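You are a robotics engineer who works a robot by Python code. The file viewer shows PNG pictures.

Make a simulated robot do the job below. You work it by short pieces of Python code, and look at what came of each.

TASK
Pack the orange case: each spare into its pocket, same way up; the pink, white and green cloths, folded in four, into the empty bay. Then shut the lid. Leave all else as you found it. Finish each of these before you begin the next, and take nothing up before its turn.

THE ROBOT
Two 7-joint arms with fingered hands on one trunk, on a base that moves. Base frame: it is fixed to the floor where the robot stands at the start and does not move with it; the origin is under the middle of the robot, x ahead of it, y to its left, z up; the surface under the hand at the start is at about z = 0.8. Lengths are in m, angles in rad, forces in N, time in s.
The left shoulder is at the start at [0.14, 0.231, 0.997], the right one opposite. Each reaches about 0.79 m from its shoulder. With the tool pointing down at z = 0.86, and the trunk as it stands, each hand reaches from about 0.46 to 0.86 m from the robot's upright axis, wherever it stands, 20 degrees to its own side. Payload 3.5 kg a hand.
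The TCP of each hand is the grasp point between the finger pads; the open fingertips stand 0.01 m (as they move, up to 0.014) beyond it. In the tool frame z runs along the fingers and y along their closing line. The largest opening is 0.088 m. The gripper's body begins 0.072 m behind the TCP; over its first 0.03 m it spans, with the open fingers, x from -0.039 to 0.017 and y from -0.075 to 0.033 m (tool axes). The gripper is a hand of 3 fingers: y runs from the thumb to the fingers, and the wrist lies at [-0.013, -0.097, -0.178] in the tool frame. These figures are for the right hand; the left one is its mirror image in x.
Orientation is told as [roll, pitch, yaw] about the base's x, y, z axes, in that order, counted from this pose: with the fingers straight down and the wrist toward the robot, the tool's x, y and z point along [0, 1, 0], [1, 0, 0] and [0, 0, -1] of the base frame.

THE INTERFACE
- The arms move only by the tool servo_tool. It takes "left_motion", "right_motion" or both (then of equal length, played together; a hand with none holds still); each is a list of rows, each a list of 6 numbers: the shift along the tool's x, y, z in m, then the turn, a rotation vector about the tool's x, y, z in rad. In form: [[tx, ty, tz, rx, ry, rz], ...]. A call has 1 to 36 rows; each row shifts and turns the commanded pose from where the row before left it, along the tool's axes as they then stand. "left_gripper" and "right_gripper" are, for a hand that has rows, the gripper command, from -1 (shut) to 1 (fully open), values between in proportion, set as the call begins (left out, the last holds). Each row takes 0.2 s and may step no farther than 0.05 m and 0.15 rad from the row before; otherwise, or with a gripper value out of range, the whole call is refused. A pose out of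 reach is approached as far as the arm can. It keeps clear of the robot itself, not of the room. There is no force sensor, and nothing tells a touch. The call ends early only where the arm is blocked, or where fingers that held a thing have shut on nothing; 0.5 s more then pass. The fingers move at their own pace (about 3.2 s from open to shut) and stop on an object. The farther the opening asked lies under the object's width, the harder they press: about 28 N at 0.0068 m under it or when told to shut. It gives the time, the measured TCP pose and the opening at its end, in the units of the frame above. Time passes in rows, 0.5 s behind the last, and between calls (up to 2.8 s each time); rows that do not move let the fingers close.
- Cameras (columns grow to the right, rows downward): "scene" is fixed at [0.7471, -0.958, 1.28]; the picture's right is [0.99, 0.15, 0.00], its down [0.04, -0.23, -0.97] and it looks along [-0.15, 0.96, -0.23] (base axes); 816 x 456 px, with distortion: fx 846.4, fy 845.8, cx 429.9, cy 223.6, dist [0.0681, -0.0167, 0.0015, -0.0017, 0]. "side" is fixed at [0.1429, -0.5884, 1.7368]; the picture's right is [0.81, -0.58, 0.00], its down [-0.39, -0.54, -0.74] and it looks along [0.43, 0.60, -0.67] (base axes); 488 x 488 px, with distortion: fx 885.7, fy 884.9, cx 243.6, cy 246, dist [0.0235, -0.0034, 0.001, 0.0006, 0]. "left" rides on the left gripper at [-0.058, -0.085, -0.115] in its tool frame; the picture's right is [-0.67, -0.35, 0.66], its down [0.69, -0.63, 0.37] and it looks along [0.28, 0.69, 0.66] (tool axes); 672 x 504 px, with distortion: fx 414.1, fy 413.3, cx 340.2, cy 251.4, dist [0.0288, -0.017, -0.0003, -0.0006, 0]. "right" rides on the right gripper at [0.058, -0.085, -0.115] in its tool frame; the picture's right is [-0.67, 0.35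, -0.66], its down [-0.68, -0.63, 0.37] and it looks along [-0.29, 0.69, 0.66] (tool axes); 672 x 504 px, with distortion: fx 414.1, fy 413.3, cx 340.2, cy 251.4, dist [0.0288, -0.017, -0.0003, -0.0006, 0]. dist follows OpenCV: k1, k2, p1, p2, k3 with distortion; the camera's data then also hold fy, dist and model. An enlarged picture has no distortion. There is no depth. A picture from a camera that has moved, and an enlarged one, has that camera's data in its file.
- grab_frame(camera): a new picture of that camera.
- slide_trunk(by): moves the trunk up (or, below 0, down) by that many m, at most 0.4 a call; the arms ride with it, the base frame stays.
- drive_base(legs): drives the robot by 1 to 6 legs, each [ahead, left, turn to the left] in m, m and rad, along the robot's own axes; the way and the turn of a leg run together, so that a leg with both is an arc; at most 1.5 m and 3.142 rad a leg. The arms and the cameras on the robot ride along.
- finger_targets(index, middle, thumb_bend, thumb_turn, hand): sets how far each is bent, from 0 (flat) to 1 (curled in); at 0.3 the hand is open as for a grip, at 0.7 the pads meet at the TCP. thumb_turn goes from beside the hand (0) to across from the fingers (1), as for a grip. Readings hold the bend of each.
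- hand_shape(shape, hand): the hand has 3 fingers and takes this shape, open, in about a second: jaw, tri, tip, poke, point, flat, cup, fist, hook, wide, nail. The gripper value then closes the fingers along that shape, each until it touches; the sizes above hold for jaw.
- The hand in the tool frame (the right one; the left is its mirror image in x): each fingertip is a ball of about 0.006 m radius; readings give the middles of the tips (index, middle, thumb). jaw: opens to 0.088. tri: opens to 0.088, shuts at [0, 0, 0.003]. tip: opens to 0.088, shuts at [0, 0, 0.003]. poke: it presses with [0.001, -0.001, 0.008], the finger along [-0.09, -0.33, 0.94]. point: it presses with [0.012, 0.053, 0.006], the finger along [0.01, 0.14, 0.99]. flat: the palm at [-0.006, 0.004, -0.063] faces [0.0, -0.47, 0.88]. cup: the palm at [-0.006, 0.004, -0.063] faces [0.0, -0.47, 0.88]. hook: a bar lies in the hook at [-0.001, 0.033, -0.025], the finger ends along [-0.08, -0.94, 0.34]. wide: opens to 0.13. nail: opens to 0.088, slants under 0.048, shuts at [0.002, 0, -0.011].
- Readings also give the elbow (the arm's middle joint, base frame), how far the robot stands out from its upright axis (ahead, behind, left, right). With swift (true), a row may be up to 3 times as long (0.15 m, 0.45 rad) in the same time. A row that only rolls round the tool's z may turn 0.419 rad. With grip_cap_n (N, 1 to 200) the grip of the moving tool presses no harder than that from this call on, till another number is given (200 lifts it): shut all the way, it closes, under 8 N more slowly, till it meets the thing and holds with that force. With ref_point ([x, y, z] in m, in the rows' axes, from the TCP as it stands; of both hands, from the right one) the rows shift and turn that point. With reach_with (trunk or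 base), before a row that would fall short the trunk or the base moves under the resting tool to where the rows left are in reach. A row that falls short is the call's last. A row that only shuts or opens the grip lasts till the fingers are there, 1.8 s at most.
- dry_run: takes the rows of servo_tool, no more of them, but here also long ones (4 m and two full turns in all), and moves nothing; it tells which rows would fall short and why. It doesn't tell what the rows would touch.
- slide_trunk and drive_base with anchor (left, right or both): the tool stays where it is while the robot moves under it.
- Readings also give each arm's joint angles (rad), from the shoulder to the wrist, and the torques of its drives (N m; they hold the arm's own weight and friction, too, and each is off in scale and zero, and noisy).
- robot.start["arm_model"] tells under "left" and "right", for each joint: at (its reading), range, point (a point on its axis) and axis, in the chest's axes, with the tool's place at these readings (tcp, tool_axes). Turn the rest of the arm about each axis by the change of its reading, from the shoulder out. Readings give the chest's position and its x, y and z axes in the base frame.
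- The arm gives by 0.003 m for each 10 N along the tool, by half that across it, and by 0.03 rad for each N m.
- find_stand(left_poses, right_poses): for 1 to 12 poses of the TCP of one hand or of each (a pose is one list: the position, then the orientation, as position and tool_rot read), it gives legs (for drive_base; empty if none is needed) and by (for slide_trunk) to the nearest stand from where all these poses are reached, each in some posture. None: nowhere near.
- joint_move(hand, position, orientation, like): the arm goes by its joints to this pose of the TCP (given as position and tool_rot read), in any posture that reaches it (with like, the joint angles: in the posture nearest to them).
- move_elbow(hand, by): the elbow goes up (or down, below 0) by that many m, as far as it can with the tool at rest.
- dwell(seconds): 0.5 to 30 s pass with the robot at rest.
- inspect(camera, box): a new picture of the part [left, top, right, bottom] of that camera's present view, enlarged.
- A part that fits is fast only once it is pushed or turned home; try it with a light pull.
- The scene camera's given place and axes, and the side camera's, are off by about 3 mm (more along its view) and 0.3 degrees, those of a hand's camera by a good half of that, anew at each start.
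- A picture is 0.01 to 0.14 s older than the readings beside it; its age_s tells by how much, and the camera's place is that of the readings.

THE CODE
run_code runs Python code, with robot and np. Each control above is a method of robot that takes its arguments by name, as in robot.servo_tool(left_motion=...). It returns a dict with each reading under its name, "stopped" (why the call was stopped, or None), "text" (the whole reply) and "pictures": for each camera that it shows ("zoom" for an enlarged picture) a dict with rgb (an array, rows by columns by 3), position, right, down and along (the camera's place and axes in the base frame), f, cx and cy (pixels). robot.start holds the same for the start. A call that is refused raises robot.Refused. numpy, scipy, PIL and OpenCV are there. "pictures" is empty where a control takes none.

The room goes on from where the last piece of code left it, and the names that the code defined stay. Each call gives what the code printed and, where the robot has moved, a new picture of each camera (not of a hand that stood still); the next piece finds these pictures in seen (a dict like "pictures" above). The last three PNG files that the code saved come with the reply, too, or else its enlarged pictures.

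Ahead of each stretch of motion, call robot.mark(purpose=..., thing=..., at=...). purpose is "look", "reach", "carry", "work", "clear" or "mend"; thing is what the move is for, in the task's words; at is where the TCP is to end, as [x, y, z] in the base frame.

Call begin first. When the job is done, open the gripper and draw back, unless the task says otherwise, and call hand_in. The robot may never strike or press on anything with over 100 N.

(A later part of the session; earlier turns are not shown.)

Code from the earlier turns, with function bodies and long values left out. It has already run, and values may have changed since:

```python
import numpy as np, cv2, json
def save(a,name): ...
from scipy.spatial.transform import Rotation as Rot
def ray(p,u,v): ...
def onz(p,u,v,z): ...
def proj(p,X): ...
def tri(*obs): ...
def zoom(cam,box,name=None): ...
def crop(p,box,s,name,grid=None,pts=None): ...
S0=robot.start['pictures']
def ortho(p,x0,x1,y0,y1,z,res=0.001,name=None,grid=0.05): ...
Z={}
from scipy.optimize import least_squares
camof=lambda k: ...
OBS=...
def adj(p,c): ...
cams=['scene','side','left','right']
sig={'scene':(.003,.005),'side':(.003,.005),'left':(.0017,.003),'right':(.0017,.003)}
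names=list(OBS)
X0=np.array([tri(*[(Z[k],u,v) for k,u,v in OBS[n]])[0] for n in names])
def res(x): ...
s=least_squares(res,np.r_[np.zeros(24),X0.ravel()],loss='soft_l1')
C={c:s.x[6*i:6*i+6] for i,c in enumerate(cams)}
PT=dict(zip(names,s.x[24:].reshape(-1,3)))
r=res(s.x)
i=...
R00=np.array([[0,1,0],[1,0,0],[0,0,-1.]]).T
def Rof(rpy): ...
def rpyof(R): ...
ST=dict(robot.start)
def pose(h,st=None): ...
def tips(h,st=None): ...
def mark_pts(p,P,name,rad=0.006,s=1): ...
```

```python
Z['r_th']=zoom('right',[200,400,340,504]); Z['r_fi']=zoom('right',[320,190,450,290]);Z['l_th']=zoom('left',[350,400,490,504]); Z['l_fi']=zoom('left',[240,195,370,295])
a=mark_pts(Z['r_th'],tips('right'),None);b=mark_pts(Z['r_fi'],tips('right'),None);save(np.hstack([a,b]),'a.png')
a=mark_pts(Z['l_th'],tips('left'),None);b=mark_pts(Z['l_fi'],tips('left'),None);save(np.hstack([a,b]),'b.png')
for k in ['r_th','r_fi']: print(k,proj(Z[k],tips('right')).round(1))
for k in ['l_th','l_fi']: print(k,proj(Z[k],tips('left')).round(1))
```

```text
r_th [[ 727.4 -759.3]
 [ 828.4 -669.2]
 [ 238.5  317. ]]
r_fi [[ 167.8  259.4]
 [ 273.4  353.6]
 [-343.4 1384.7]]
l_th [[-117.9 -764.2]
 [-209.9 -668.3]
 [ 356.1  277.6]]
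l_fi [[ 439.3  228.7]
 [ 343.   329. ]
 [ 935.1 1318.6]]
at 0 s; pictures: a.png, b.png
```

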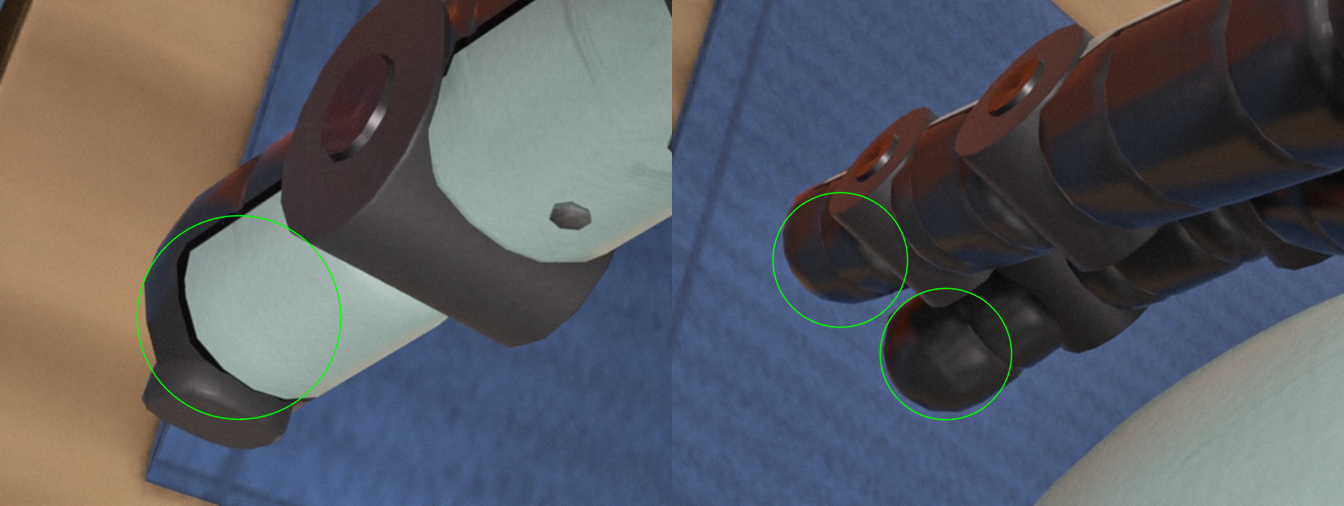

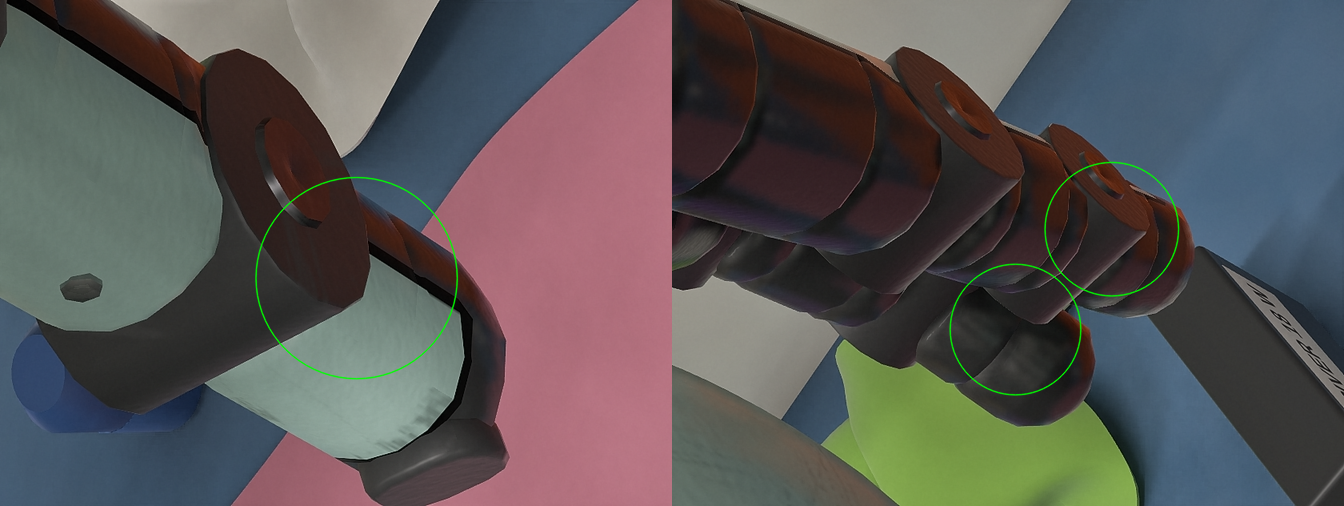

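```python
OBS['lidrt']=[('scene',641.5,300.5),('side',484,259.5)]
OBS.pop('lidlt',None)
TN={'right':np.array([[0.0046,0.0492,0.0025],[-0.0092,0.0498,0.0027],[0.0002,-0.0499,0.0011]])}
TN['left']=TN['right']*[-1,1,1]
TOBS=[('sc_tipR','right',2,152,319,2),('sc_tipR','right',1,664,362,3),('sc_tipL','left',2,185,323,2),('sc_tipL','left',0,594,339,2),('sd_tipL','left',2,69,397,2),('sd_tipL','left',0,400,277,3),
('r_th','right',2,246,303,7),('r_fi','right',0,177,237,6),('r_fi','right',1,276,347,5),('l_th','left',2,403,362,7),('l_fi','left',0,456,250,6),('l_fi','left',1,359,362,5)]
names=list(OBS)
X0=np.array([tri(*[(Z[k],u,v) for k,u,v in OBS[n]])[0] for n in names])
def res(x):
    C={c:x[6*i:6*i+6] for i,c in enumerate(cams)}; dh={'left':x[24:27],'right':x[27:30]}; X=x[30:].reshape(-1,3); r=[]
    def cam(k):
        c=camof(k); cc=C[c].copy()
        if c in dh: cc[:3]+=dh[c]
        return adj(Z[k],cc)
    for n,P in zip(names,X):
        for k,u,v in OBS[n]:
            r+=list((proj(cam(k),P)[0]-[u,v])/(1.0 if '_' in k else 0.8))
    for k,h,i,u,v,sg in TOBS:
        p,R=pose(h,robot.start); r+=list((proj(cam(k),p+dh[h]+R@TN[h][i])[0]-[u,v])/sg)
    for c in cams: r+=list(C[c][:3]/sig[c][0])+list(C[c][3:]/sig[c][1])
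    r+=list(x[24:30]/0.0007)
    return np.array(r)
s=least_squares(res,np.r_[np.zeros(30),X0.ravel()],loss='soft_l1')
C={c:s.x[6*i:6*i+6] for i,c in enumerate(cams)}
for c in cams: print(c,C[c].round(4))
print(s.x[24:30].round(4))
PT=dict(zip(names,s.x[30:].reshape(-1,3)))
r=res(s.x);i=0
for n in names:
    m=2*len(OBS[n]);print(n,PT[n].round(4),r[i:i+m].round(1));i+=m
print(r[i:i+24].round(1))
```

```text
scene [ 0.0003  0.0008 -0.     -0.0001 -0.0004 -0.0035]
side [ 0.0006 -0.001   0.0009 -0.0015  0.0007 -0.0013]
left [ 0.0044  0.0003  0.0003 -0.0024  0.0008 -0.0005]
right [-0.     -0.0009 -0.001   0.0021  0.0006  0.0001]
[ 0.0001 -0.0002  0.0001 -0.0001  0.0002 -0.0002]
p1fl [ 0.6344 -0.0933  0.8259] [-0.4 -0.   0.8  0.4 -0.4 -1.5]
p1fr [ 0.638  -0.1077  0.8252] [ 0.2  0.3 -2.4 -1.3  1.5  1. ]
p1nr [ 0.6128 -0.115   0.8262] [ 0.3 -0.5  0.5  0.3 -1.1  0.8]
p1nl [ 0.6089 -0.0991  0.8261] [-0.1 -0.1  0.2  0.5 -0.1 -0.8]
p2fl [ 0.6426 -0.1327  0.8271] [-0.2  0.4  0.3 -0.6]
p2fr [ 0.6471 -0.1476  0.8255] [ 0.2 -0.4 -0.3  0.6]
p2nr [ 0.6219 -0.1536  0.8256] [ 0.1 -0.2 -0.1  0.2]
p2nl [ 0.6181 -0.1377  0.8261] [-0.1  0.2  0.2 -0.3]
lfl [ 0.5689 -0.0435  0.826 ] [-0.2  0.1  0.1 -0.3]
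lnl [ 0.5432 -0.0495  0.8265] [ 0.2 -0.1 -0.1  0.3]
lfr [ 0.5891 -0.1333  0.8261] [ 0.  -0.  -0.   0.1]
lnr [ 0.5646 -0.1387  0.8252] [-0.2  0.2  0.2 -0.2]
foamc [ 0.7024 -0.0086  0.8257] [ 0.2 -0.2 -0.1  0.4]
y1a [0.4097 0.0921 0.8442] [ 0.2 -0.1 -0.1  0.2]
y1b [0.4215 0.0898 0.8442] [-0.  0.  0. -0.]
b1a [0.4066 0.0121 0.8564] [-0.5  0.4  0.2 -0.8]
b1b [0.4165 0.0145 0.8566] [-0.  0.  0. -0.]
pinkfl [0.5267 0.4202 0.8005] [ 0.3 -0.2 -0.2  0.7]
bluetop [0.5638 0.3894 0.8429] [-0.   0.   0.  -0.1]
lidhl [0.6711 0.1667 0.8412] [ 0.3 -0.3 -0.2  0.9  0.   0.1]
caselb [0.6668 0.1659 0.837 ] [-0.8  0.7 -0.8 -0.1 -1.5 -1.4]
drv_tl [0.7226 0.2886 0.8455] [ 0.4 -1.   0.5  0.3]
drv_tr [0.7244 0.2668 0.8465] [ 0.2 -0.4  0.2  0.1]
drv_br [0.7238 0.2647 0.8041] [ 0.1 -0.2  0.1  0.1]
drv_bl [0.7222 0.2888 0.8015] [-0.  0. -0. -0.]
pinknr [0.3225 0.1158 0.8016] [ 0.2 -0.2 -0.1  0.2]
lidrt [ 0.8356 -0.1224  1.0101] [-0.2  0.2  0.1 -0.3]
tablefl [0.9349 0.5446 0.7981] [-0.  0.  0. -0.]
hingeL1 [0.6774 0.1275 0.8401] [ 0.4 -0.2  0.5  0.3]
[ 0.7 -0.3 -0.8  0.2 -0.8 -0.6  0.5  1.5  0.2 -0.3 -0.3  0.4  0.3 -0.3
 -0.3  1.4  0.1  0.1 -0.3 -0.   0.4  1.  -0.5 -0.8]
at 0 s; pictures: none, as the robot has not moved
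```

```python
CT={}
for h in('left','right'):
    p,R=pose(h,robot.start); CT[h]=np.r_[R.T@C[h][:3],R.T@C[h][3:]]
def fix(p,cam,st=None):
    if cam in('scene','side'): return adj(p,C[cam])
    R=pose(cam,st)[1]; return adj(p,np.r_[R@CT[cam][:3],R@CT[cam][3:]])
F={k:fix(v,camof(k),robot.start) for k,v in Z.items()}
def blobs(p,box,z,thr):
    pass
a=ortho(F['sd_pock'],0.52,0.75,-0.2,0.02,0.826,res=0.0004,grid=0.02)
b=ortho(F['r_pock'],0.52,0.75,-0.2,0.02,0.826,res=0.0004,grid=0.02)
save(np.hstack([a,b]),'a.png')
def circ(p,pts,z):
    P=np.array([onz(p,u,v,z)[:2] for u,v in pts])
    A=np.c_[2*P,np.ones(len(P))]; s=np.linalg.lstsq(A,(P**2).sum(1),rcond=None)[0]
    r=np.sqrt(s[2]+s[:2]@s[:2]); return s[:2].round(4),round(2*r,4),(np.linalg.norm(P-s[:2],axis=1)-r).round(4)
def edgecirc(p,c,d,z,span=0.003,ang=None,dbg=None):
    # refine a circle by strongest radial gradient
    im=cv2.GaussianBlur(p['rgb'].astype(np.float32),(0,0),0.8)
    c=np.array(c,float); r=d/2
    for it in range(3):
        P=[]
        for t in (np.linspace(0,2*np.pi,60,endpoint=False) if ang is None else ang):
            rr=r+np.linspace(-span,span,41); X=np.c_[c[0]+rr*np.cos(t),c[1]+rr*np.sin(t),np.full(41,z)]
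            uv=proj(p,X).astype(np.float32); v=cv2.remap(im,uv[None,:,0],uv[None,:,1],cv2.INTER_LINEAR)[0]
            g=np.linalg.norm(v[2:]-v[:-2],axis=1); i=g.argmax()+1; P.append(X[i,:2])
        P=np.array(P)
        s=least_squares(lambda x:(np.linalg.norm(P-x[:2],axis=1)-x[2])/0.0003,[*c,r],loss='cauchy'); c=s.x[:2]; r=s.x[2]; span=max(span*0.6,0.0012)
    return c.round(4),round(2*r,4),round(float(np.median(abs(s.fun)))*0.3,2)
for n,uvs,d in [('bigL',(204,137),.054),('bigR',(342,228),.054),('med',(92,218),.036),('small',(194,437),.025)]:
    c=onz(F['sd_pock'],*uvs,0.826)[:2]
    print(n,edgecirc(F['sd_pock'],c,d,0.826),edgecirc(F['r_pock'],c,d,0.826), edgecirc(F['sc_pock'],c,d,0.826) if n in('bigL','med') else '')
for n in['p1','p2']:
    Q=np.array([PT[n+k] for k in('fl','fr','nr','nl')]); print(n,Q.mean(0).round(4),np.linalg.norm(Q-np.roll(Q,1,0),axis=1).round(4))
Q=np.array([PT['l'+k] for k in('fl','fr','nr','nl')]); print(Q.mean(0).round(4),np.linalg.norm(Q-np.roll(Q,1,0),axis=1).round(4), np.degrees(np.arctan2(*( (Q[1]+Q[2]-Q[0]-Q[3])[[0,1]]*[1,-1]))))
```

```text
bigL (array([ 0.6749, -0.0501]), np.float64(0.0522), 0.1) (array([ 0.6749, -0.0507]), np.float64(0.0519), 0.13) (array([ 0.6749, -0.0506]), np.float64(0.0522), 0.07)
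bigR (array([ 0.6899, -0.1165]), np.float64(0.0522), 0.07) (array([ 0.6897, -0.1168]), np.float64(0.0517), 0.15) 
med (array([ 0.6126, -0.056 ]), np.float64(0.0342), 0.08) (array([ 0.613 , -0.0565]), np.float64(0.0341), 0.08) (array([ 0.6126, -0.0562]), np.float64(0.0344), 0.07)
small (array([ 0.581 , -0.1565]), np.float64(0.0243), 0.07) (array([ 0.5814, -0.1567]), np.float64(0.024), 0.07) 
p1 [ 0.6235 -0.1038  0.8258] [0.0262 0.0148 0.0262 0.0164]
p2 [ 0.6324 -0.1429  0.8261] [0.0251 0.0156 0.026  0.0163]
[ 0.5665 -0.0913  0.8259] [0.0263 0.092  0.0251 0.0917] 13.098092977571028
at 0 s; pictures: a.png
```

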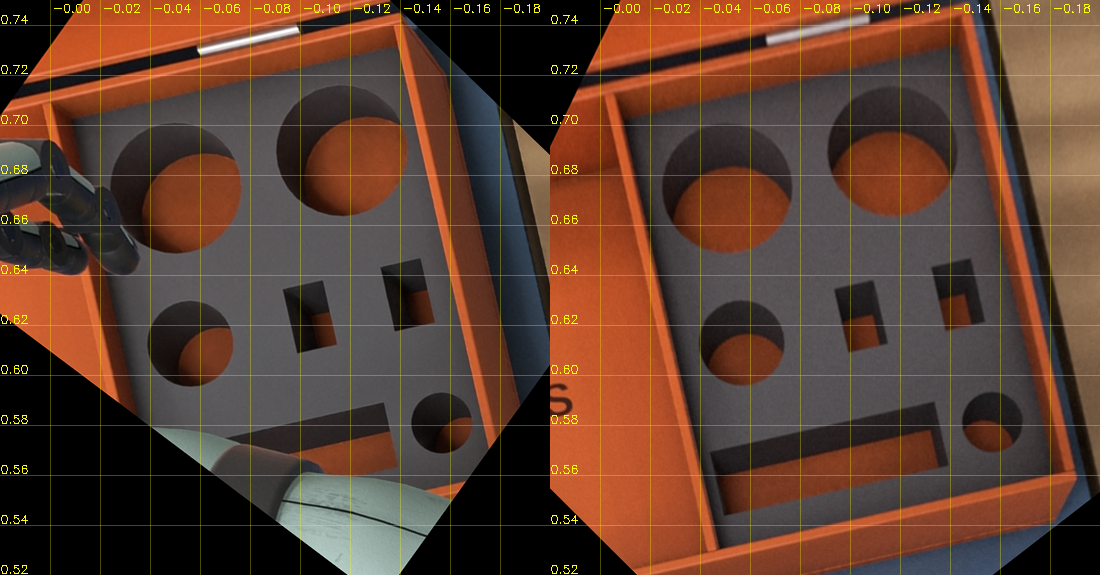

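```python
sc,sd,L0,R0=F['scene'],F['side'],F['left'],F['right']
print('shelf corner top',tri((sc,541,140),(sd,136,22)))
F['sd_shelf']=fix(zoom('side',[60,0,260,200],'a.png'),'side')
F['sc_shelf']=fix(zoom('scene',[480,80,700,215],'b.png'),'scene')
F['sc_lid']=fix(zoom('scene',[490,210,660,310],'c.png'),'scene')
for k in['sd_shelf','sc_shelf','sc_lid']: print(F[k]['rgb'].shape)
```

```text
shelf corner top (array([0.7212, 0.4953, 1.091 ]), [0.003, 0.003])
(488, 488, 3)
(453, 816, 3)
(453, 816, 3)
at 0 s; pictures: a.png, b.png, c.png
```

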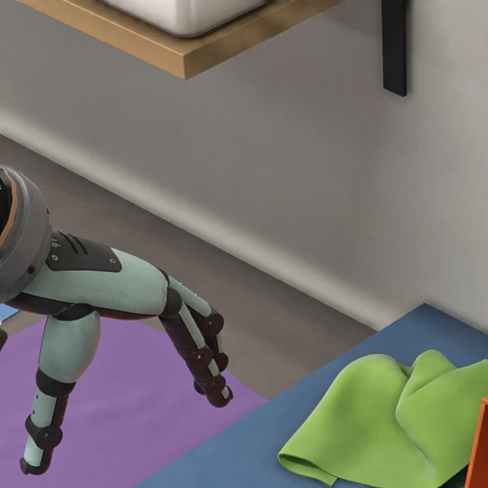

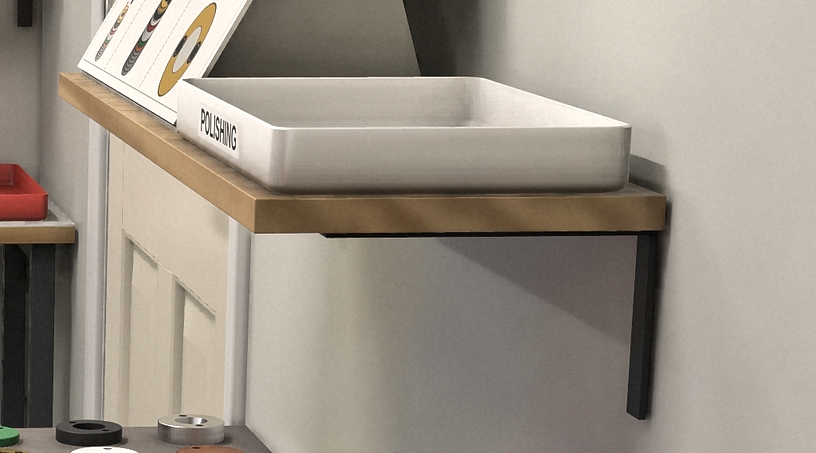

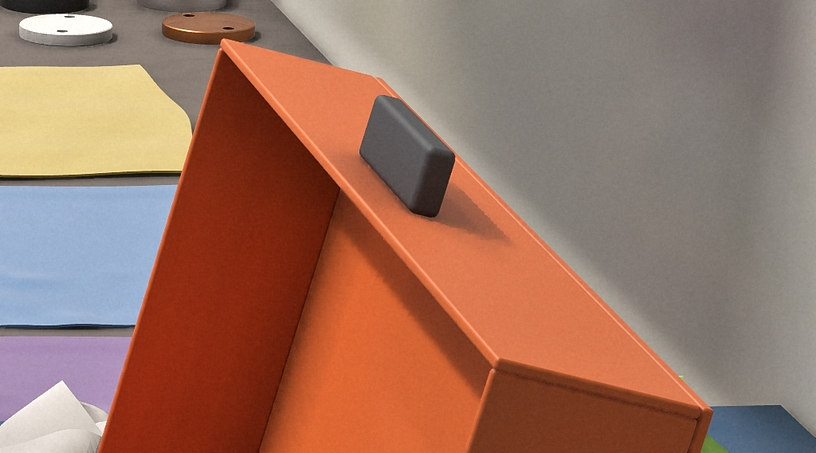

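```python
print('shelf corner bottom',tri((F['sc_shelf'],255,234),(F['sd_shelf'],184,80)))
print('bracket bottom',tri((F['sc_shelf'],645,419),(F['sd_shelf'],405,97)))
F['sd_lid']=fix(zoom('side',[238,120,488,370],'a.png'),'side')
TH=np.radians(13.0); U=np.array([np.cos(TH),np.sin(TH),0]); V=np.array([-np.sin(TH),np.cos(TH),0]); Zh=np.array([0,0,1.])
print('lid front-left',tri((F['sc_lid'],223,39),(sd,258.5,164)))
print('lid back-left',tri((F['sc_lid'],381,77),(sd,280.5,154.5)))
print('lid front-right',tri((F['sc_lid'],496,362),(sd,463,272)))
print('lid back-right',tri((F['sc_lid'],711,408),(sd,484,259.5)))
print('case front-left top',onz(sc,357.5,351.5,0.838),'case front-right top',onz(F['r_pock'],432,482,0.838),'back right',onz(F['r_pock'],552,186,0.838))
print('divider',onz(F['r_pock'],96,299,0.838),onz(F['r_pock'],319,21,0.838))
# hidden spares
print('jar base',circ(F['sc_back'],[(310,392),(335,401),(372,404),(410,400),(430,388)],0.8))
print('y2 base corner',onz(F['sc_back'],452,272,0.8),'top',onz(F['sc_back'],427,98,0.8442),onz(F['sc_back'],462,102,0.8442),onz(F['sc_back'],421,112,0.8442),onz(F['sc_back'],406,74,0.8442))
print('bulb2 pins',onz(F['l_mid'],211,78,0.8565),onz(F['l_mid'],224,88,0.8565))
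print('bulb2 base',circ(F['l_mid'],[(250,172),(270,177),(292,172),(310,158),(319,141)],0.8))
print('bulb1 base',circ(F['sd_front'],[(178,400),(200,434),(235,454),(275,459),(320,446),(355,415),(372,375)],0.8))
print('driver far top',onz(F['l_mid'],88,165,0.845),onz(F['l_mid'],170,268,0.845),onz(F['l_mid'],139,303,0.845))
```

```text
shelf corner bottom (array([0.7246, 0.5038, 1.0708]), [0.0003, 0.0003])
bracket bottom (array([0.931 , 0.5591, 0.9683]), [0.0005, 0.0005])
lid front-left (array([0.7188, 0.1768, 1.0226]), [0.0003, 0.0003])
lid back-left (array([0.7666, 0.1903, 1.0096]), [0.0, 0.0])
lid front-right (array([ 0.7888, -0.1304,  1.0212]), [0.0, 0.0])
lid back-right (array([ 0.8362, -0.1221,  1.0098]), [0.0005, 0.0005])
case front-left top [0.48269083 0.12109918 0.838     ] case front-right top [ 0.5533245  -0.18723751  0.838     ] back right [ 0.73597705 -0.14503517  0.838     ]
divider [ 0.5253547  -0.04656958  0.838     ] [ 0.70023589 -0.0067078   0.838     ]
jar base (array([0.8378, 0.0987]), np.float64(0.0339), array([-0.0002,  0.0004, -0.0003,  0.0001,  0.    ]))
y2 base corner [0.86418438 0.16020576 0.8       ] top [0.85596333 0.16134919 0.8442    ] [0.8641203  0.15999169 0.8442    ] [0.8538388  0.15196862 0.8442    ] [0.85209577 0.17660794 0.8442    ]
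bulb2 pins [0.78085515 0.19804232 0.8565    ] [0.77038256 0.1961523  0.8565    ]
bulb2 base (array([0.7764, 0.1981]), np.float64(0.048), array([ 0.0003, -0.0005,  0.0001,  0.0005, -0.0003]))
bulb1 base (array([0.4118, 0.0136]), np.float64(0.0498), array([ 0.0002, -0.0002, -0.0001,  0.0002,  0.0002, -0.0002,  0.0001]))
driver far top [0.81124997 0.27706492 0.845     ] [0.72551437 0.26754588 0.845     ] [0.72318812 0.28916248 0.845     ]
at 0 s; pictures: a.png
```

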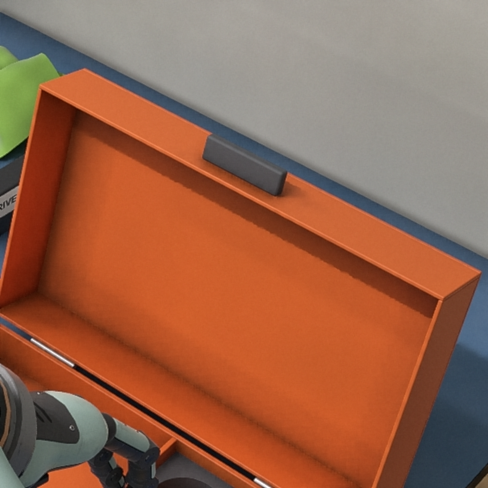

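```python
O=np.array([0.4827,0.1211,0.]);
def cw(u,v,z=0.): return O+u*U+v*V+z*Zh
def wc(P): P=np.array(P,float); return np.stack([(P-O)@U,(P-O)@V,P[...,2]],-1)
AM=robot.start['arm_model']
def chest(st=None):
    st=st or ST; return np.array(st['chest position']),np.array(st['chest axes']).T
def rodr(a,t):
    K=np.array([[0,-a[2],a[1]],[a[2],0,-a[0]],[-a[1],a[0],0]]); return np.eye(3)+np.sin(t)*K+(1-np.cos(t))*K@K
AMn={h:{k:np.array(v,float) for k,v in AM[h].items()} for h in AM}
for h in AMn: AMn[h]['axis']/=np.linalg.norm(AMn[h]['axis'],axis=1)[:,None]
def fk(h,q,ch=None):
    m=AMn[h]; t,R=ch or chest(); t=t.copy(); pts=[];axs=[]
    for i in range(7):
        a=m['axis'][i];p=m['point'][i]; pts.append(R@p+t); axs.append(R@a)
        Ri=rodr(a,q[i]-m['at'][i]); t=t+R@(p-Ri@p); R=R@Ri
    return R@m['tcp']+t,R@m['tool_axes'].T,np.array(pts),np.array(axs)
def ik(h,P,R,q0,ch=None,n=80):
    q=np.array(q0,float); lo,hi=AMn[h]['range'].T
    for it in range(n):
        p,Rc,pts,axs=fk(h,q,ch); e=np.r_[P-p,0.2*Rot.from_matrix(R@Rc.T).as_rotvec()]
        if np.linalg.norm(e)<2e-4: break
        J=np.vstack([np.cross(axs,p-pts).T,0.2*axs.T])
        free=np.ones(7)
        for k in range(3):
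            Jf=J*free; dq=Jf.T@np.linalg.solve(Jf@Jf.T+1e-4*np.eye(6),e)
            bad=((q<=lo+0.021)&(dq<0))|((q>=hi-0.021)&(dq>0))
            if not bad.any(): break
            free[bad]=0
        q=np.clip(q+dq*min(1,0.25/abs(dq).max()),lo+0.02,hi-0.02)
    return q,np.linalg.norm(e)
for h in('left','right'):
    p,R,pts,_=fk(h,ST[h+'_joint angles']); print(h,p.round(4),ST[h+'_position'],rpyof(R).round(3));print(pts.round(3))
def Rh(yaw,tilt=0,roll=0): # degrees; tilt>0 lifts the wrist toward the vertical, <0 lays the hand flatter
    return Rot.from_euler('xyz',np.radians([roll,tilt,yaw])).as_matrix()@R00
def p6(P,R): return [float(x) for x in np.r_[P,rpyof(R)]]
print(Rh(0,20)@np.array([0.013,-0.097,-0.178]))
print(robot.find_stand(left_poses=[p6([0.838,0.099,0.84],Rh(-77,0)),p6([0.6126,-0.056,0.84],Rh(-40,0))])['text'])
print(robot.find_stand(left_poses=[p6([0.838,0.099,0.84],Rh(-77,-25)),p6([0.6126,-0.056,0.84],Rh(-40,-25))])['text'])
print(robot.find_stand(right_poses=[p6([0.412,0.014,0.84],Rh(45,0)),p6([0.69,-0.117,0.84],Rh(45,0))])['text'])
print(robot.find_stand(left_poses=[p6([0.412,0.014,0.84],Rh(-45,0)),p6([0.69,-0.117,0.84],Rh(-45,0))])['text'])
for y in(-0.1,0,0.1):
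    for uv in[(137,255),(100,350),(60,405),(176,412),(40,410)]:
        o,d=ray(sc,*uv); print(y,uv,(o+d*(y-o[1])/d[1]).round(3))
```

```text
left [0.5057 0.191  1.094 ] [0.5104, 0.1908, 1.0904] [-0.001 -0.003  0.002]
[[0.115 0.173 0.973]
 [0.14  0.231 0.998]
 [0.188 0.298 1.033]
 [0.314 0.437 1.134]
 [0.357 0.372 1.189]
 [0.408 0.204 1.272]
 [0.442 0.204 1.228]]
right [ 0.4667 -0.1588  1.0622] [0.4717, -0.1592, 1.059] [-0.    -0.003  0.002]
[[ 0.115 -0.173  0.973]
 [ 0.14  -0.23   0.999]
 [ 0.186 -0.298  1.037]
 [ 0.309 -0.435  1.143]
 [ 0.342 -0.357  1.187]
 [ 0.369 -0.172  1.24 ]
 [ 0.403 -0.172  1.196]]
[-0.0302706   0.013       0.20044124]
legs: [[0.15, 0.0, 0.0], [0.0, 0.0, -0.524]]
by: 0.1
legs: [[0.15, 0.0, 0.0]]
by: 0.0
legs: [[0.075, -0.075, 0.0]]
by: 0.0
legs: [[0.075, -0.225, 0.0]]
by: 0.1
-0.1 (137, 255) [ 0.289 -0.1    1.029]
-0.1 (100, 350) [ 0.235 -0.1    0.914]
-0.1 (60, 405) [ 0.18  -0.1    0.843]
-0.1 (176, 412) [ 0.322 -0.1    0.843]
-0.1 (40, 410) [ 0.155 -0.1    0.835]
0 (137, 255) [0.235 0.    1.   ]
0 (100, 350) [0.175 0.    0.871]
0 (60, 405) [0.114 0.    0.792]
0 (176, 412) [0.272 0.    0.792]
0 (40, 410) [ 0.085 -0.     0.783]
0.1 (137, 255) [0.182 0.1   0.97 ]
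0.1 (100, 350) [0.116 0.1   0.829]
0.1 (60, 405) [0.048 0.1   0.741]
0.1 (176, 412) [0.222 0.1   0.741]
0.1 (40, 410) [0.016 0.1   0.731]
at 0 s; pictures: scene, side
```

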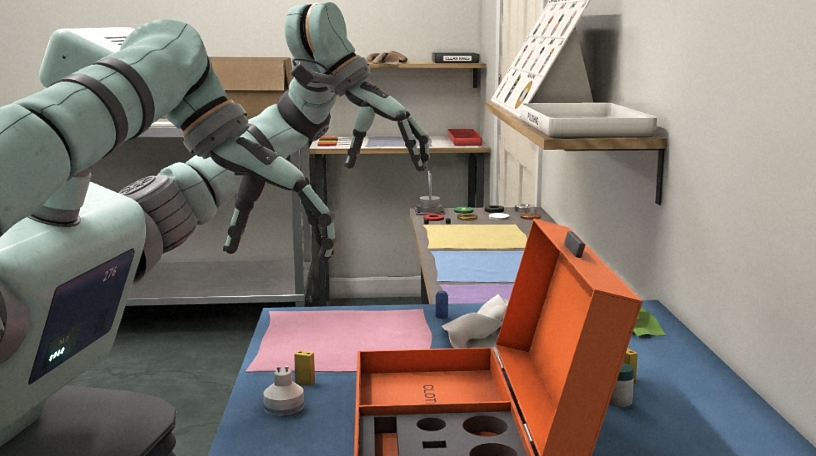

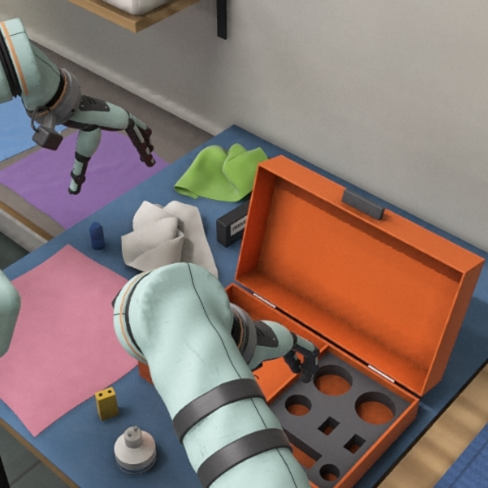

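```python
zoom('scene',[0,280,310,456],'a.png'); zoom('side',[0,330,160,488],'b.png')
for h in AMn: AMn[h]['tcp']=AMn[h]['tcp']+AMn[h]['tool_axes'].T@np.array([0,0.0048,0.0034])
from scipy.spatial.transform import Slerp
def rows_between(p0,R0_,p1,R1,n):
    rv=Rot.from_matrix(R0_.T@R1).as_rotvec(); out=[]; Rc=R0_
    for i in range(n):
        out.append(list(Rc.T@((p1-p0)/n))+list(rv/n)); Rc=Rc@Rot.from_rotvec(rv/n).as_matrix()
    return [[float(x) for x in r] for r in out]
def dry(h,wps,n=4):
    p,R=pose(h); rows=[]
    for P,Rw in wps:
        rows+=rows_between(p,R,np.array(P,float),Rw,n); p,R=np.array(P,float),Rw
    r=robot.dry_run(**{h+'_motion':rows}); return r
r=dry('right',[([0.412,0.014,0.92],Rh(45)),([0.412,0.014,0.84],Rh(45))]); print(r.keys()); print(r['text'])
for yaw,t in[(13,0),(13,20),(30,20),(60,0),(60,20),(80,0),(80,20)]:
    print(yaw,t,dry('right',[([0.412,0.014,0.92],Rh(yaw,t)),([0.412,0.014,0.84],Rh(yaw,t))])['text'])
```

```text
dict_keys(['stopped', 'text', 'every row is in reach', 'right fingertips at the last pose, as now bent (base frame)', 'pictures'])
every row is in reach
right fingertips at the last pose, as now bent (base frame): [[0.442, 0.052, 0.839], [0.453, 0.043, 0.838], [0.376, -0.021, 0.84]]
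13 0 every row is in reach
right fingertips at the last pose, as now bent (base frame): [[0.458, 0.03, 0.839], [0.462, 0.017, 0.838], [0.362, 0.003, 0.84]]
13 20 every row is in reach
right fingertips at the last pose, as now bent (base frame): [[0.454, 0.029, 0.823], [0.458, 0.016, 0.822], [0.365, 0.004, 0.858]]
30 20 every row is in reach
right fingertips at the last pose, as now bent (base frame): [[0.448, 0.041, 0.823], [0.455, 0.029, 0.822], [0.37, -0.01, 0.858]]
60 0 every row is in reach
right fingertips at the last pose, as now bent (base frame): [[0.431, 0.059, 0.84], [0.444, 0.053, 0.839], [0.386, -0.029, 0.84]]
60 20 every row is in reach
right fingertips at the last pose, as now bent (base frame): [[0.429, 0.056, 0.823], [0.442, 0.049, 0.822], [0.387, -0.027, 0.858]]
80 0 right hand would fall short: row 4, 5, 6 (row 4: joint 7 at its end (1 is at the shoulder); short by 0.026 m and 0.157 rad; another posture of the arm reaches the last pose; with reach_with the robot looks for a place from which the rows are in reach)
right fingertips at the last pose, as now bent (base frame): [[0.415, 0.063, 0.84], [0.429, 0.062, 0.839], [0.402, -0.035, 0.84]]
80 20 right hand would fall short: row 3, 4, 5, 6, 7, 8 (row 3: joint 7 at its end (1 is at the shoulder); short by 0.005 m and 0.035 rad; another posture of the arm reaches the last pose; with reach_with the robot looks for a place from which the rows are in reach)
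right fingertips at the last pose, as now bent (base frame): [[0.414, 0.06, 0.823], [0.428, 0.058, 0.822], [0.403, -0.033, 0.858]]
at 0 s; pictures: scene, side, a.png, b.png
```

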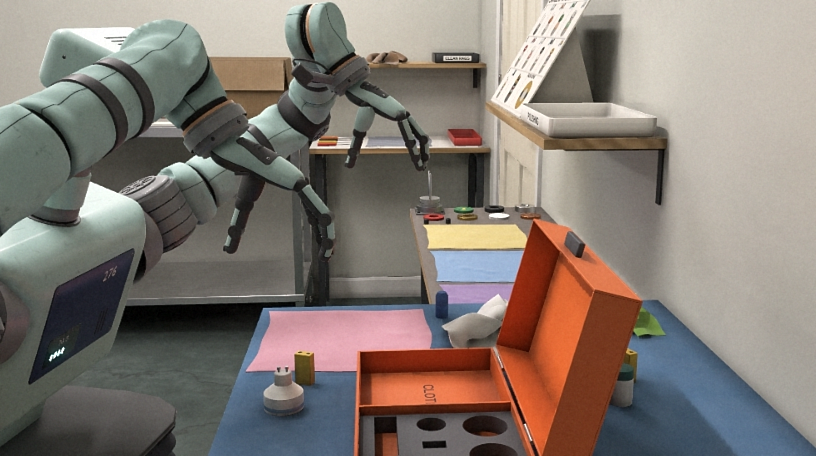

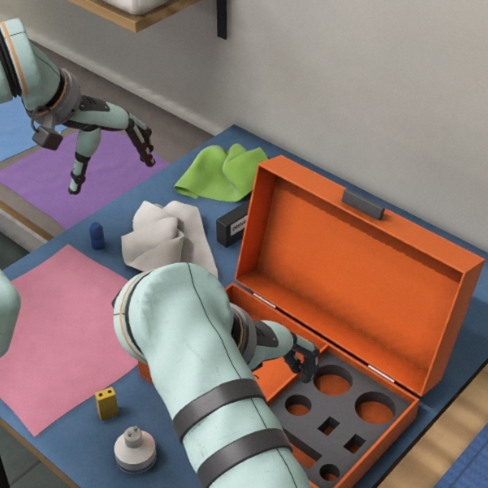

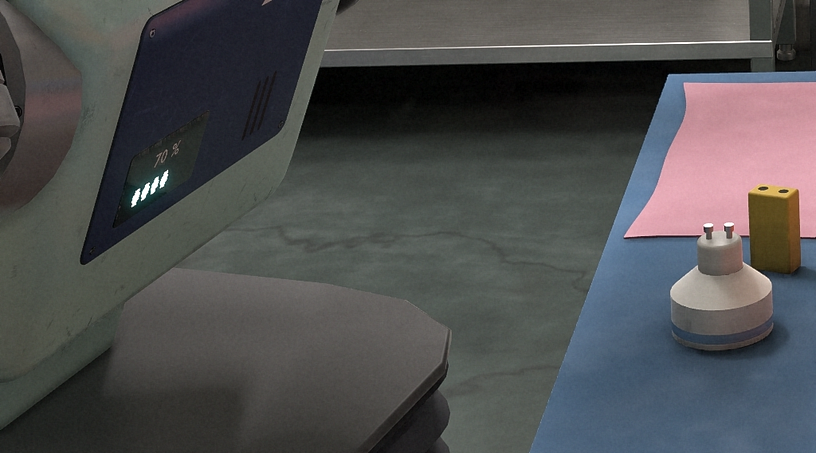

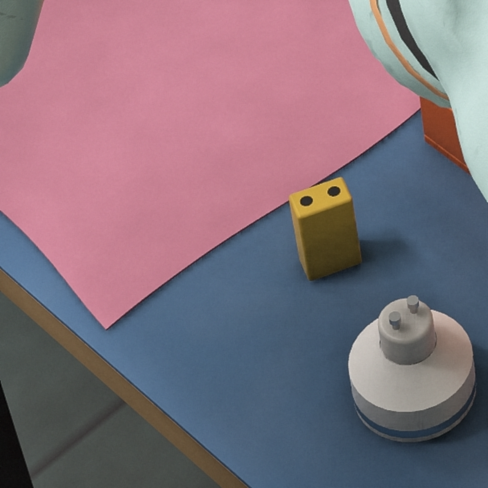

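```python
def ring(c,r,z,n=48):
    t=np.linspace(0,2*np.pi,n+1); return np.c_[c[0]+r*np.cos(t),c[1]+r*np.sin(t),np.full(n+1,z)]
def box(c,a,l,w,z0,z1):
    e=np.array([np.cos(a),np.sin(a)]);f=np.array([-e[1],e[0]]);c=np.array(c[:2])
    Q=[c+sx*l/2*e+sy*w/2*f for sx,sy in[(1,1),(1,-1),(-1,-1),(-1,1),(1,1)]]
    return [np.array([[*q,z0] for q in Q]),np.array([[*q,z1] for q in Q])]+[np.array([[*q,z0],[*q,z1]]) for q in Q[:4]]
def draw(p,curves,name=None,col=(0,255,0),im=None,s=1):
    if im is None:
        im=np.ascontiguousarray(p['rgb']).copy()
        if s!=1: im=cv2.resize(im,None,fx=s,fy=s,interpolation=cv2.INTER_CUBIC)
    for c in curves:
        uv=(proj(p,c)+.5)*s-.5; cv2.polylines(im,[np.round(uv*16).astype(np.int32)],False,col,1,cv2.LINE_AA,4)
    if name: save(im,name)
    return im
def bulb(c,z0=0.8): return [ring(c,.025,z0),ring(c,.025,z0+.021),ring(c,.011,z0+.033),ring(c,.011,z0+.047)]
cv=bulb((0.4117,0.0135))+box((0.4156,0.091),np.radians(-11),.024,.014,.8,.8442)
draw(F['sc_front'],cv,'a.png');draw(F['sd_front'],cv,'b.png',s=1.5)
cb=(0.5638,0.3894)
draw(F['sc_left'],[ring(cb,.011,.8),ring(cb,.011,.836),ring(cb,.007,.843)],'c.png')

CMD={h:pose(h) for h in('left','right')}
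def upd(r):
    for k,v in r.items():
        if k not in('pictures','text'): ST[k]=v
    return r
def sample(p0,R0_,wps,vmax=0.04,wmax=0.12,blend=0.03,acc=0.012,vend=None):
    # wps: (P,R[,vmax of that leg]); corners are rounded; returns dense path with speed limits
    Ps=[np.array(p0,float)]+[np.array(w[0],float) for w in wps]; Rs=[R0_]+[w[1] for w in wps]
    vs=[w[2] if len(w)>2 else vmax for w in wps]
    k=vmax/wmax
    Ls=[max(np.linalg.norm(Ps[i+1]-Ps[i]),k*Rot.from_matrix(Rs[i].T@Rs[i+1]).magnitude(),1e-5) for i in range(len(wps))]
    S=np.r_[0,np.cumsum(Ls)]; sl=Slerp(S,Rot.from_matrix(np.array(Rs))); Pa=np.array(Ps)
    lin=lambda s:np.array([np.interp(s,S,Pa[:,j]) for j in range(3)])
    ss=np.linspace(0,S[-1],max(20,int(S[-1]/0.001))); P=np.array([lin(s) for s in ss]); Rr=sl(ss)
    for i in range(1,len(wps)):
        b=min(blend,Ls[i-1]/2,Ls[i]/2); m=(ss>S[i]-b)&(ss<S[i]+b); t=((ss[m]-S[i]+b)/(2*b))[:,None]
        P[m]=(1-t)**2*lin(S[i]-b)+2*t*(1-t)*Pa[i]+t**2*lin(S[i]+b)
    v=np.array([vs[min(np.searchsorted(S,s,side='right')-1,len(vs)-1)] for s in ss]); ds=ss[1]-ss[0]
    v[0]=min(v[0],acc*0.6); v[-1]=min(v[-1],vend or acc*0.5)
    for i in range(1,len(v)): v[i]=min(v[i],np.sqrt(v[i-1]**2+2*acc*ds))
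    for i in range(len(v)-2,-1,-1): v[i]=min(v[i],np.sqrt(v[i+1]**2+2*acc*ds))
    T=np.r_[0,np.cumsum(ds/((v[1:]+v[:-1])/2))]
    return T,P,Rr
def poses_at(T,P,Rr,n):
    t=np.linspace(0,T[-1],n+1)[1:]; t[-1]=T[-1]
    return np.stack([np.interp(t,T,P[:,j]) for j in range(3)],1),Slerp(T,Rr)(np.clip(t,0,T[-1])).as_matrix()
def torows(p,R,Ps,Rs):
    rows=[]
    for P,Rn in zip(Ps,Rs):
        rows.append([float(x) for x in np.r_[R.T@(P-p),Rot.from_matrix(R.T@Rn).as_rotvec()]]); p,R=P,Rn
    return rows
def gval(gap): return float(np.clip(gap/0.044-1,-1,1))
def report(r,hs):
    for h in hs:
        p,R=pose(h); print(h,p.round(4),'rpy',np.degrees(ST[h+'_tool_rot']).round(1),'err mm',((p-CMD[h][0])*1000).round(1),'gap',ST[h+'_finger_gap'],'q',np.round(ST[h+'_joint angles'],2))
    if r['stopped']: print('STOPPED',r['stopped']); print(r['text'][:500])
LAST={}
def go(left=None,right=None,lg=None,rg=None,test=False,nmin=1,cap=None,quiet=False,extra={},**kw):
    W={h:w for h,w in(('left',left),('right',right)) if w}
    SM={h:sample(*CMD[h],w,**kw) for h,w in W.items()}
    n=max(nmin,max(int(np.ceil(SM[h][0][-1])) for h in W))
    PP={h:poses_at(*SM[h],n) for h in W}; rows={h:torows(*CMD[h],*PP[h]) for h in W}
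    if test:
        st=max(1,int(np.ceil(n/36))); idx=sorted(set(list(range(st-1,n,st))+[n-1]))[-36:]
        r=robot.dry_run(**{h+'_motion':torows(*CMD[h],PP[h][0][idx],PP[h][1][idx]) for h in W}); print(n,'rows:',r['text'].split('\n')[0] if 'short' not in r['text'] else r['text']); return r
    for i in range(0,n,36):
        a={h+'_motion':rows[h][i:i+36] for h in W}
        if i==0:
            if lg is not None: a['left_gripper']=gval(lg)
            if rg is not None: a['right_gripper']=gval(rg)
            if cap is not None: a['grip_cap_n']=cap
        r=upd(robot.servo_tool(**a,**extra)); LAST['r']=r
        j=min(i+36,n)-1
        for h in W: CMD[h]=(PP[h][0][j],PP[h][1][j])
        if r['stopped']:
            report(r,W)
            for h in W: CMD[h]=pose(h)
            raise RuntimeError('stopped')
    if not quiet: report(r,W)
    return r
def grip(gap,hs,cap=None,n=1):
    if isinstance(hs,str): hs=[hs]
    a={}
    for h in hs: a[h+'_motion']=[[0]*6]*n; a[h+'_gripper']=gval(gap)
    if cap: a['grip_cap_n']=cap
    r=upd(robot.servo_tool(**a)); LAST['r']=r; report(r,hs)
    for h in hs: print('  tips',ST[h+'_fingertips'])
    return r
def mark(purpose,thing,at): robot.mark(purpose=purpose,thing=thing,at=[float(x) for x in at])
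def shot(cam,box=None,name=None):
    p=robot.grab_frame(camera=cam)['pictures'][cam] if box is None else zoom(cam,box)
    p=fix(p,cam)
    if name: save(p['rgb'],name)
    return p
def look(cam,P,half,name=None):
    # enlarged picture around a point; half = half-width in m
    p=shot(cam); u,v=proj(p,P)[0]; d=(np.array(P)-p['position'])@p['along']; w=half*p['f']/d; H,Wd=p['rgb'].shape[:2]
    wx=min(w*max(1,Wd/H),Wd/2); wy=min(w,H/2); u=np.clip(u,wx,Wd-wx); v=np.clip(v,wy,H-wy)
    return shot(cam,[u-wx,v-wy,u+wx,v+wy],name)
b1=np.array([0.4117,0.0135,0])
go(right=[(b1+[0,0,0.93],Rh(25)),(b1+[0,0,0.845],Rh(25)),(b1+[0,0,0.93],Rh(25)),([0.69,-0.117,0.92],Rh(13)),([0.69,-0.117,0.85],Rh(13))],test=True)
go(left=[([0.416,0.091,0.93],Rh(-101)),([0.416,0.091,0.84],Rh(-101)),([0.416,0.091,0.93],Rh(-101)),([0.632,-0.143,0.92],Rh(-77)),([0.632,-0.143,0.85],Rh(-77))],test=True);
```

```text
22 rows: every row is in reach
32 rows: every row is in reach
at 0 s; pictures: scene, side, a.png, b.png, c.png
```

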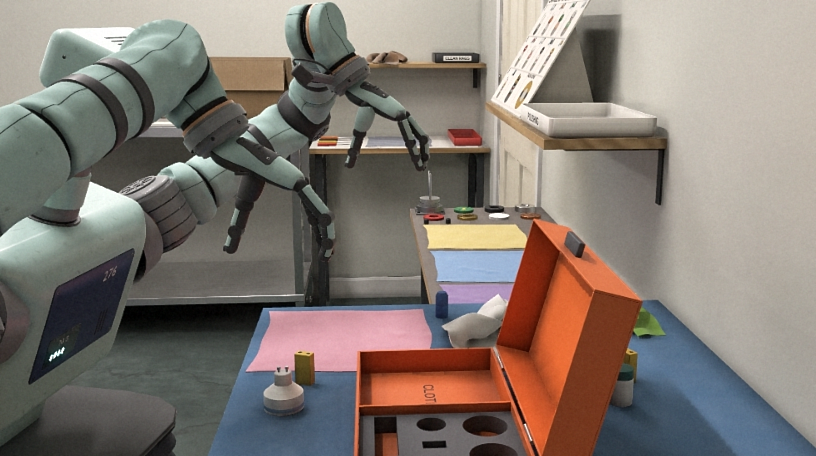

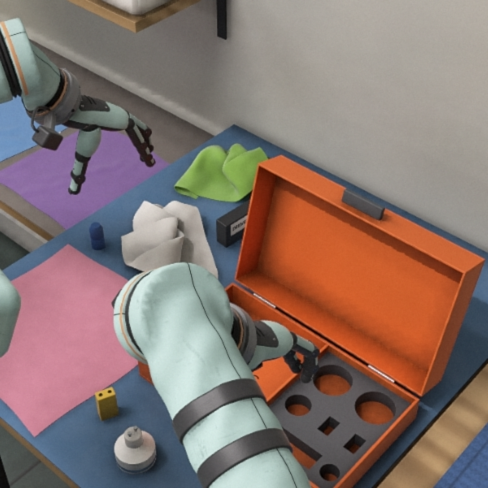

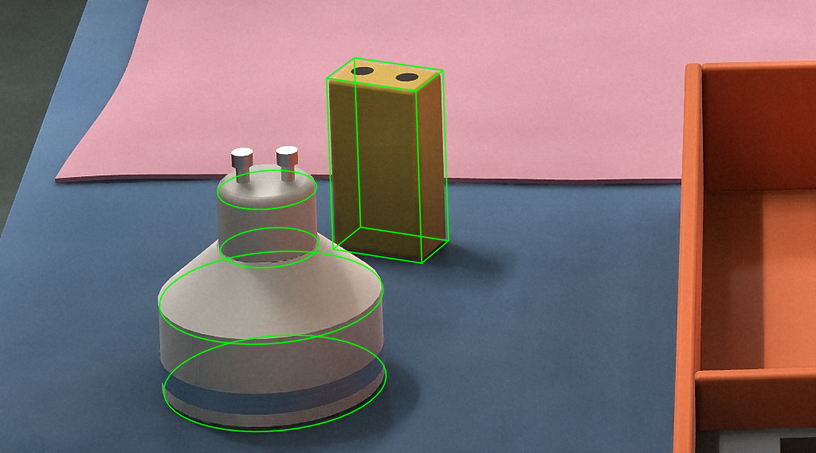

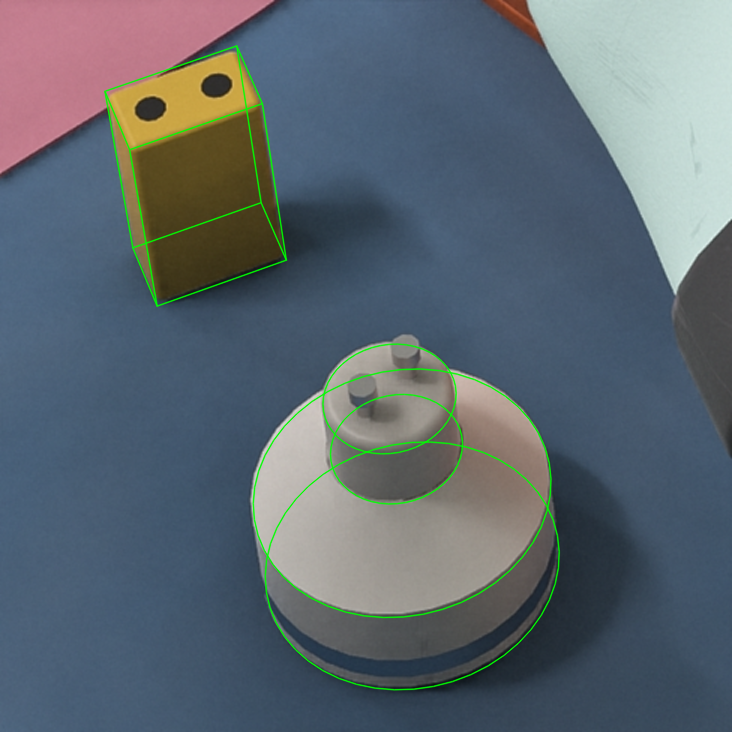

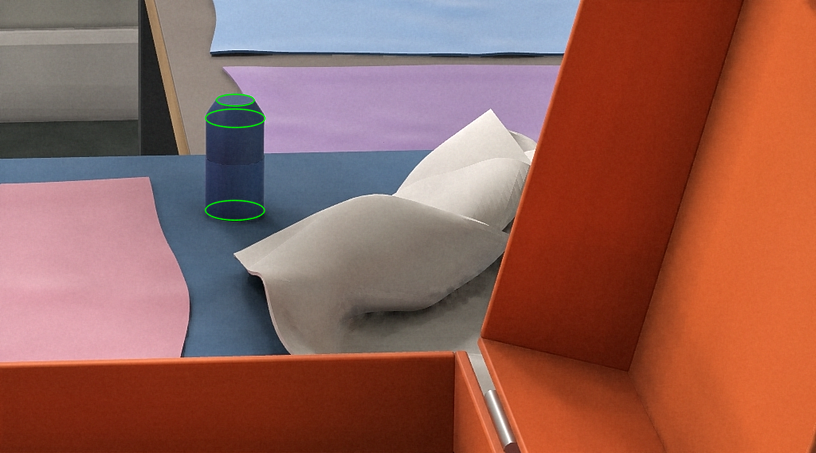

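```python
POCK={'bigL':np.array([0.6749,-0.0504]),'bigR':np.array([0.6898,-0.1166]),'med':np.array([0.6127,-0.0562]),'small':np.array([0.5812,-0.1566]),'p1':np.array([0.6235,-0.1038]),'p2':np.array([0.6324,-0.1429]),'long':np.array([0.5665,-0.0913])}
Rb=Rh(20); tg=b1+Rb@[0.001,0,0]
mark('reach','spare bulb',tg+[0,0,0.846])
go(right=[(tg+[0,0,0.93],Rb),(tg+[0,0,0.875],Rb)],rg=0.040,blend=0.04)
print(ST['right_fingertips'],ST['chest position'])
p=look('right',b1+[0,0,0.83],0.055); draw(p,bulb(b1,0.8007),'a.png')
p=look('scene',b1+[0,0,0.85],0.055); im=mark_pts(p,tips('right'),None); draw(p,bulb(b1,0.8007),'b.png',im=im)
```

```text
right [0.4109 0.0146 0.8768] rpy [ 0.1  0.1 19.9] err mm [-0.5  0.2  1.8] gap 0.0397 q [ 2.12  0.79 -1.27  2.37 -2.53  1.88 -2.01]
[[0.005, 0.0255, 0.003], [-0.0084, 0.0251, 0.0025], [0.0001, -0.0268, 0.0016]] [0.0823, 0.0007, 0.9863]
at 3 s; pictures: scene, right, side, a.png, b.png
```

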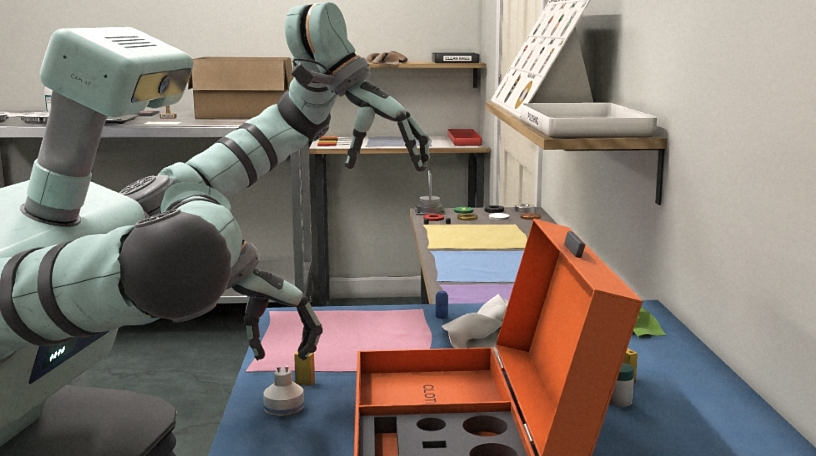

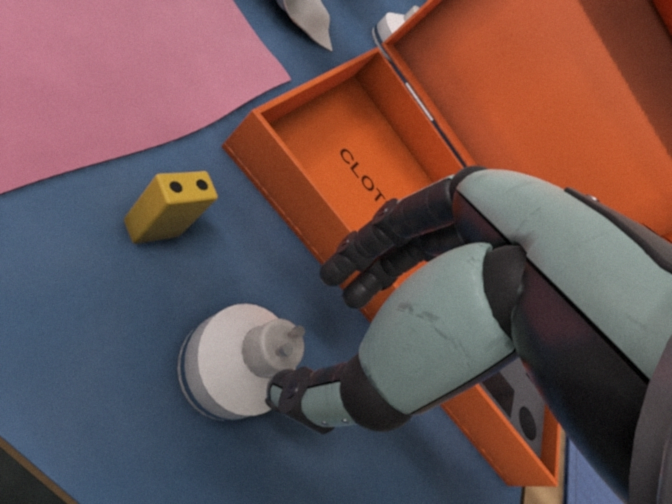

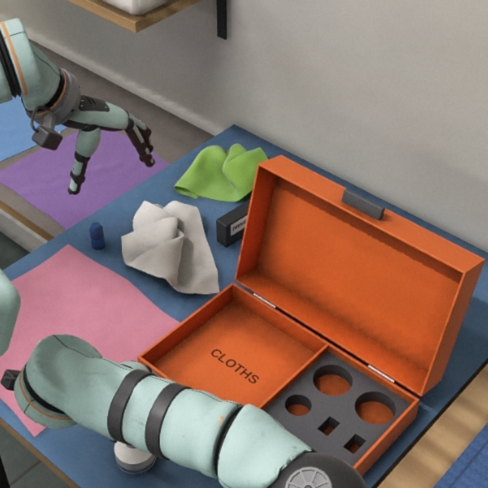

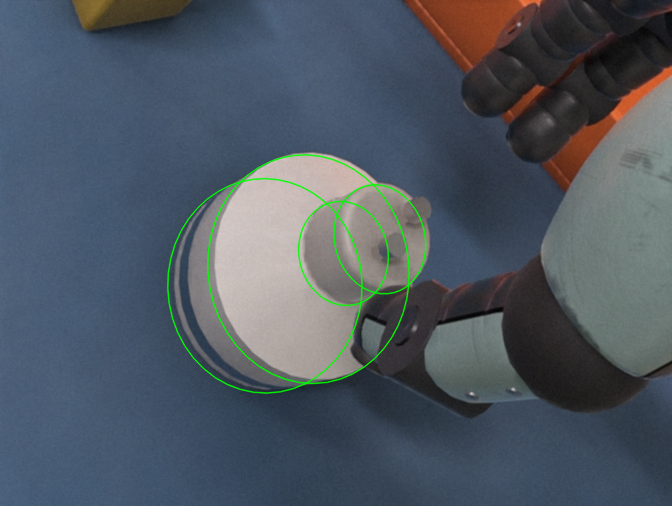

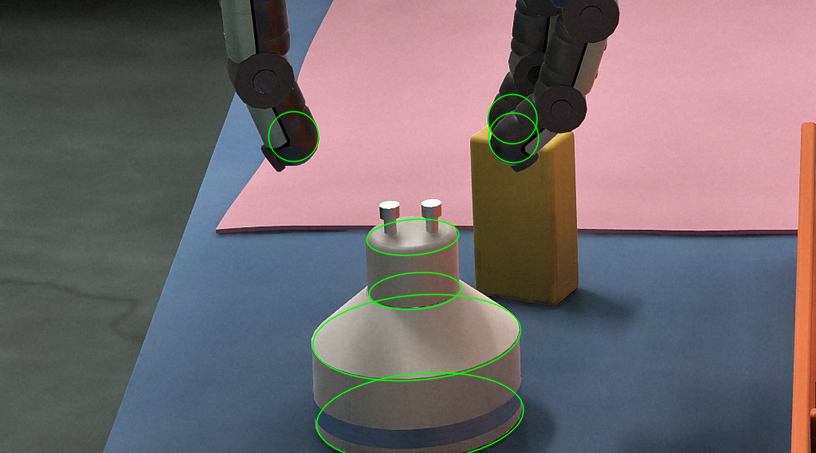

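```python
r=robot.grab_frame(camera='right'); print(r.keys())
b1=np.array([0.412,0.0131,0]); tg=b1+Rb@[0.001,0,0]
go(right=[(tg+[0,0,0.843],Rb)],vmax=0.015)
grip(0,'right',cap=14)
p=look('right',b1+[0,0,0.83],0.045); draw(p,bulb(b1,0.8007),'a.png'); PA=p
p=look('scene',b1+[0,0,0.83],0.04); im=mark_pts(p,tips('right'),None); draw(p,bulb(b1,0.8007),'b.png',im=im)
```

```text
dict_keys(['stopped', 'text', 'taken', 'pictures'])
right [0.4108 0.0144 0.8448] rpy [ 0.1  0.  19.9] err mm [-0.9  0.4  1.8] gap 0.0397 q [ 2.08  0.76 -1.35  2.39 -2.63  1.86 -1.95]
right [0.4108 0.014  0.8448] rpy [ 0.1  0.  19.9] err mm [-0.9 -0.   1.8] gap 0.0143 q [ 2.08  0.77 -1.35  2.39 -2.63  1.86 -1.95]
  tips [[0.0048, 0.0113, 0.0029], [-0.0108, 0.0125, 0.0028], [0.0001, -0.0153, 0.0016]]
at 6 s; pictures: scene, right, side, a.png, b.png
```

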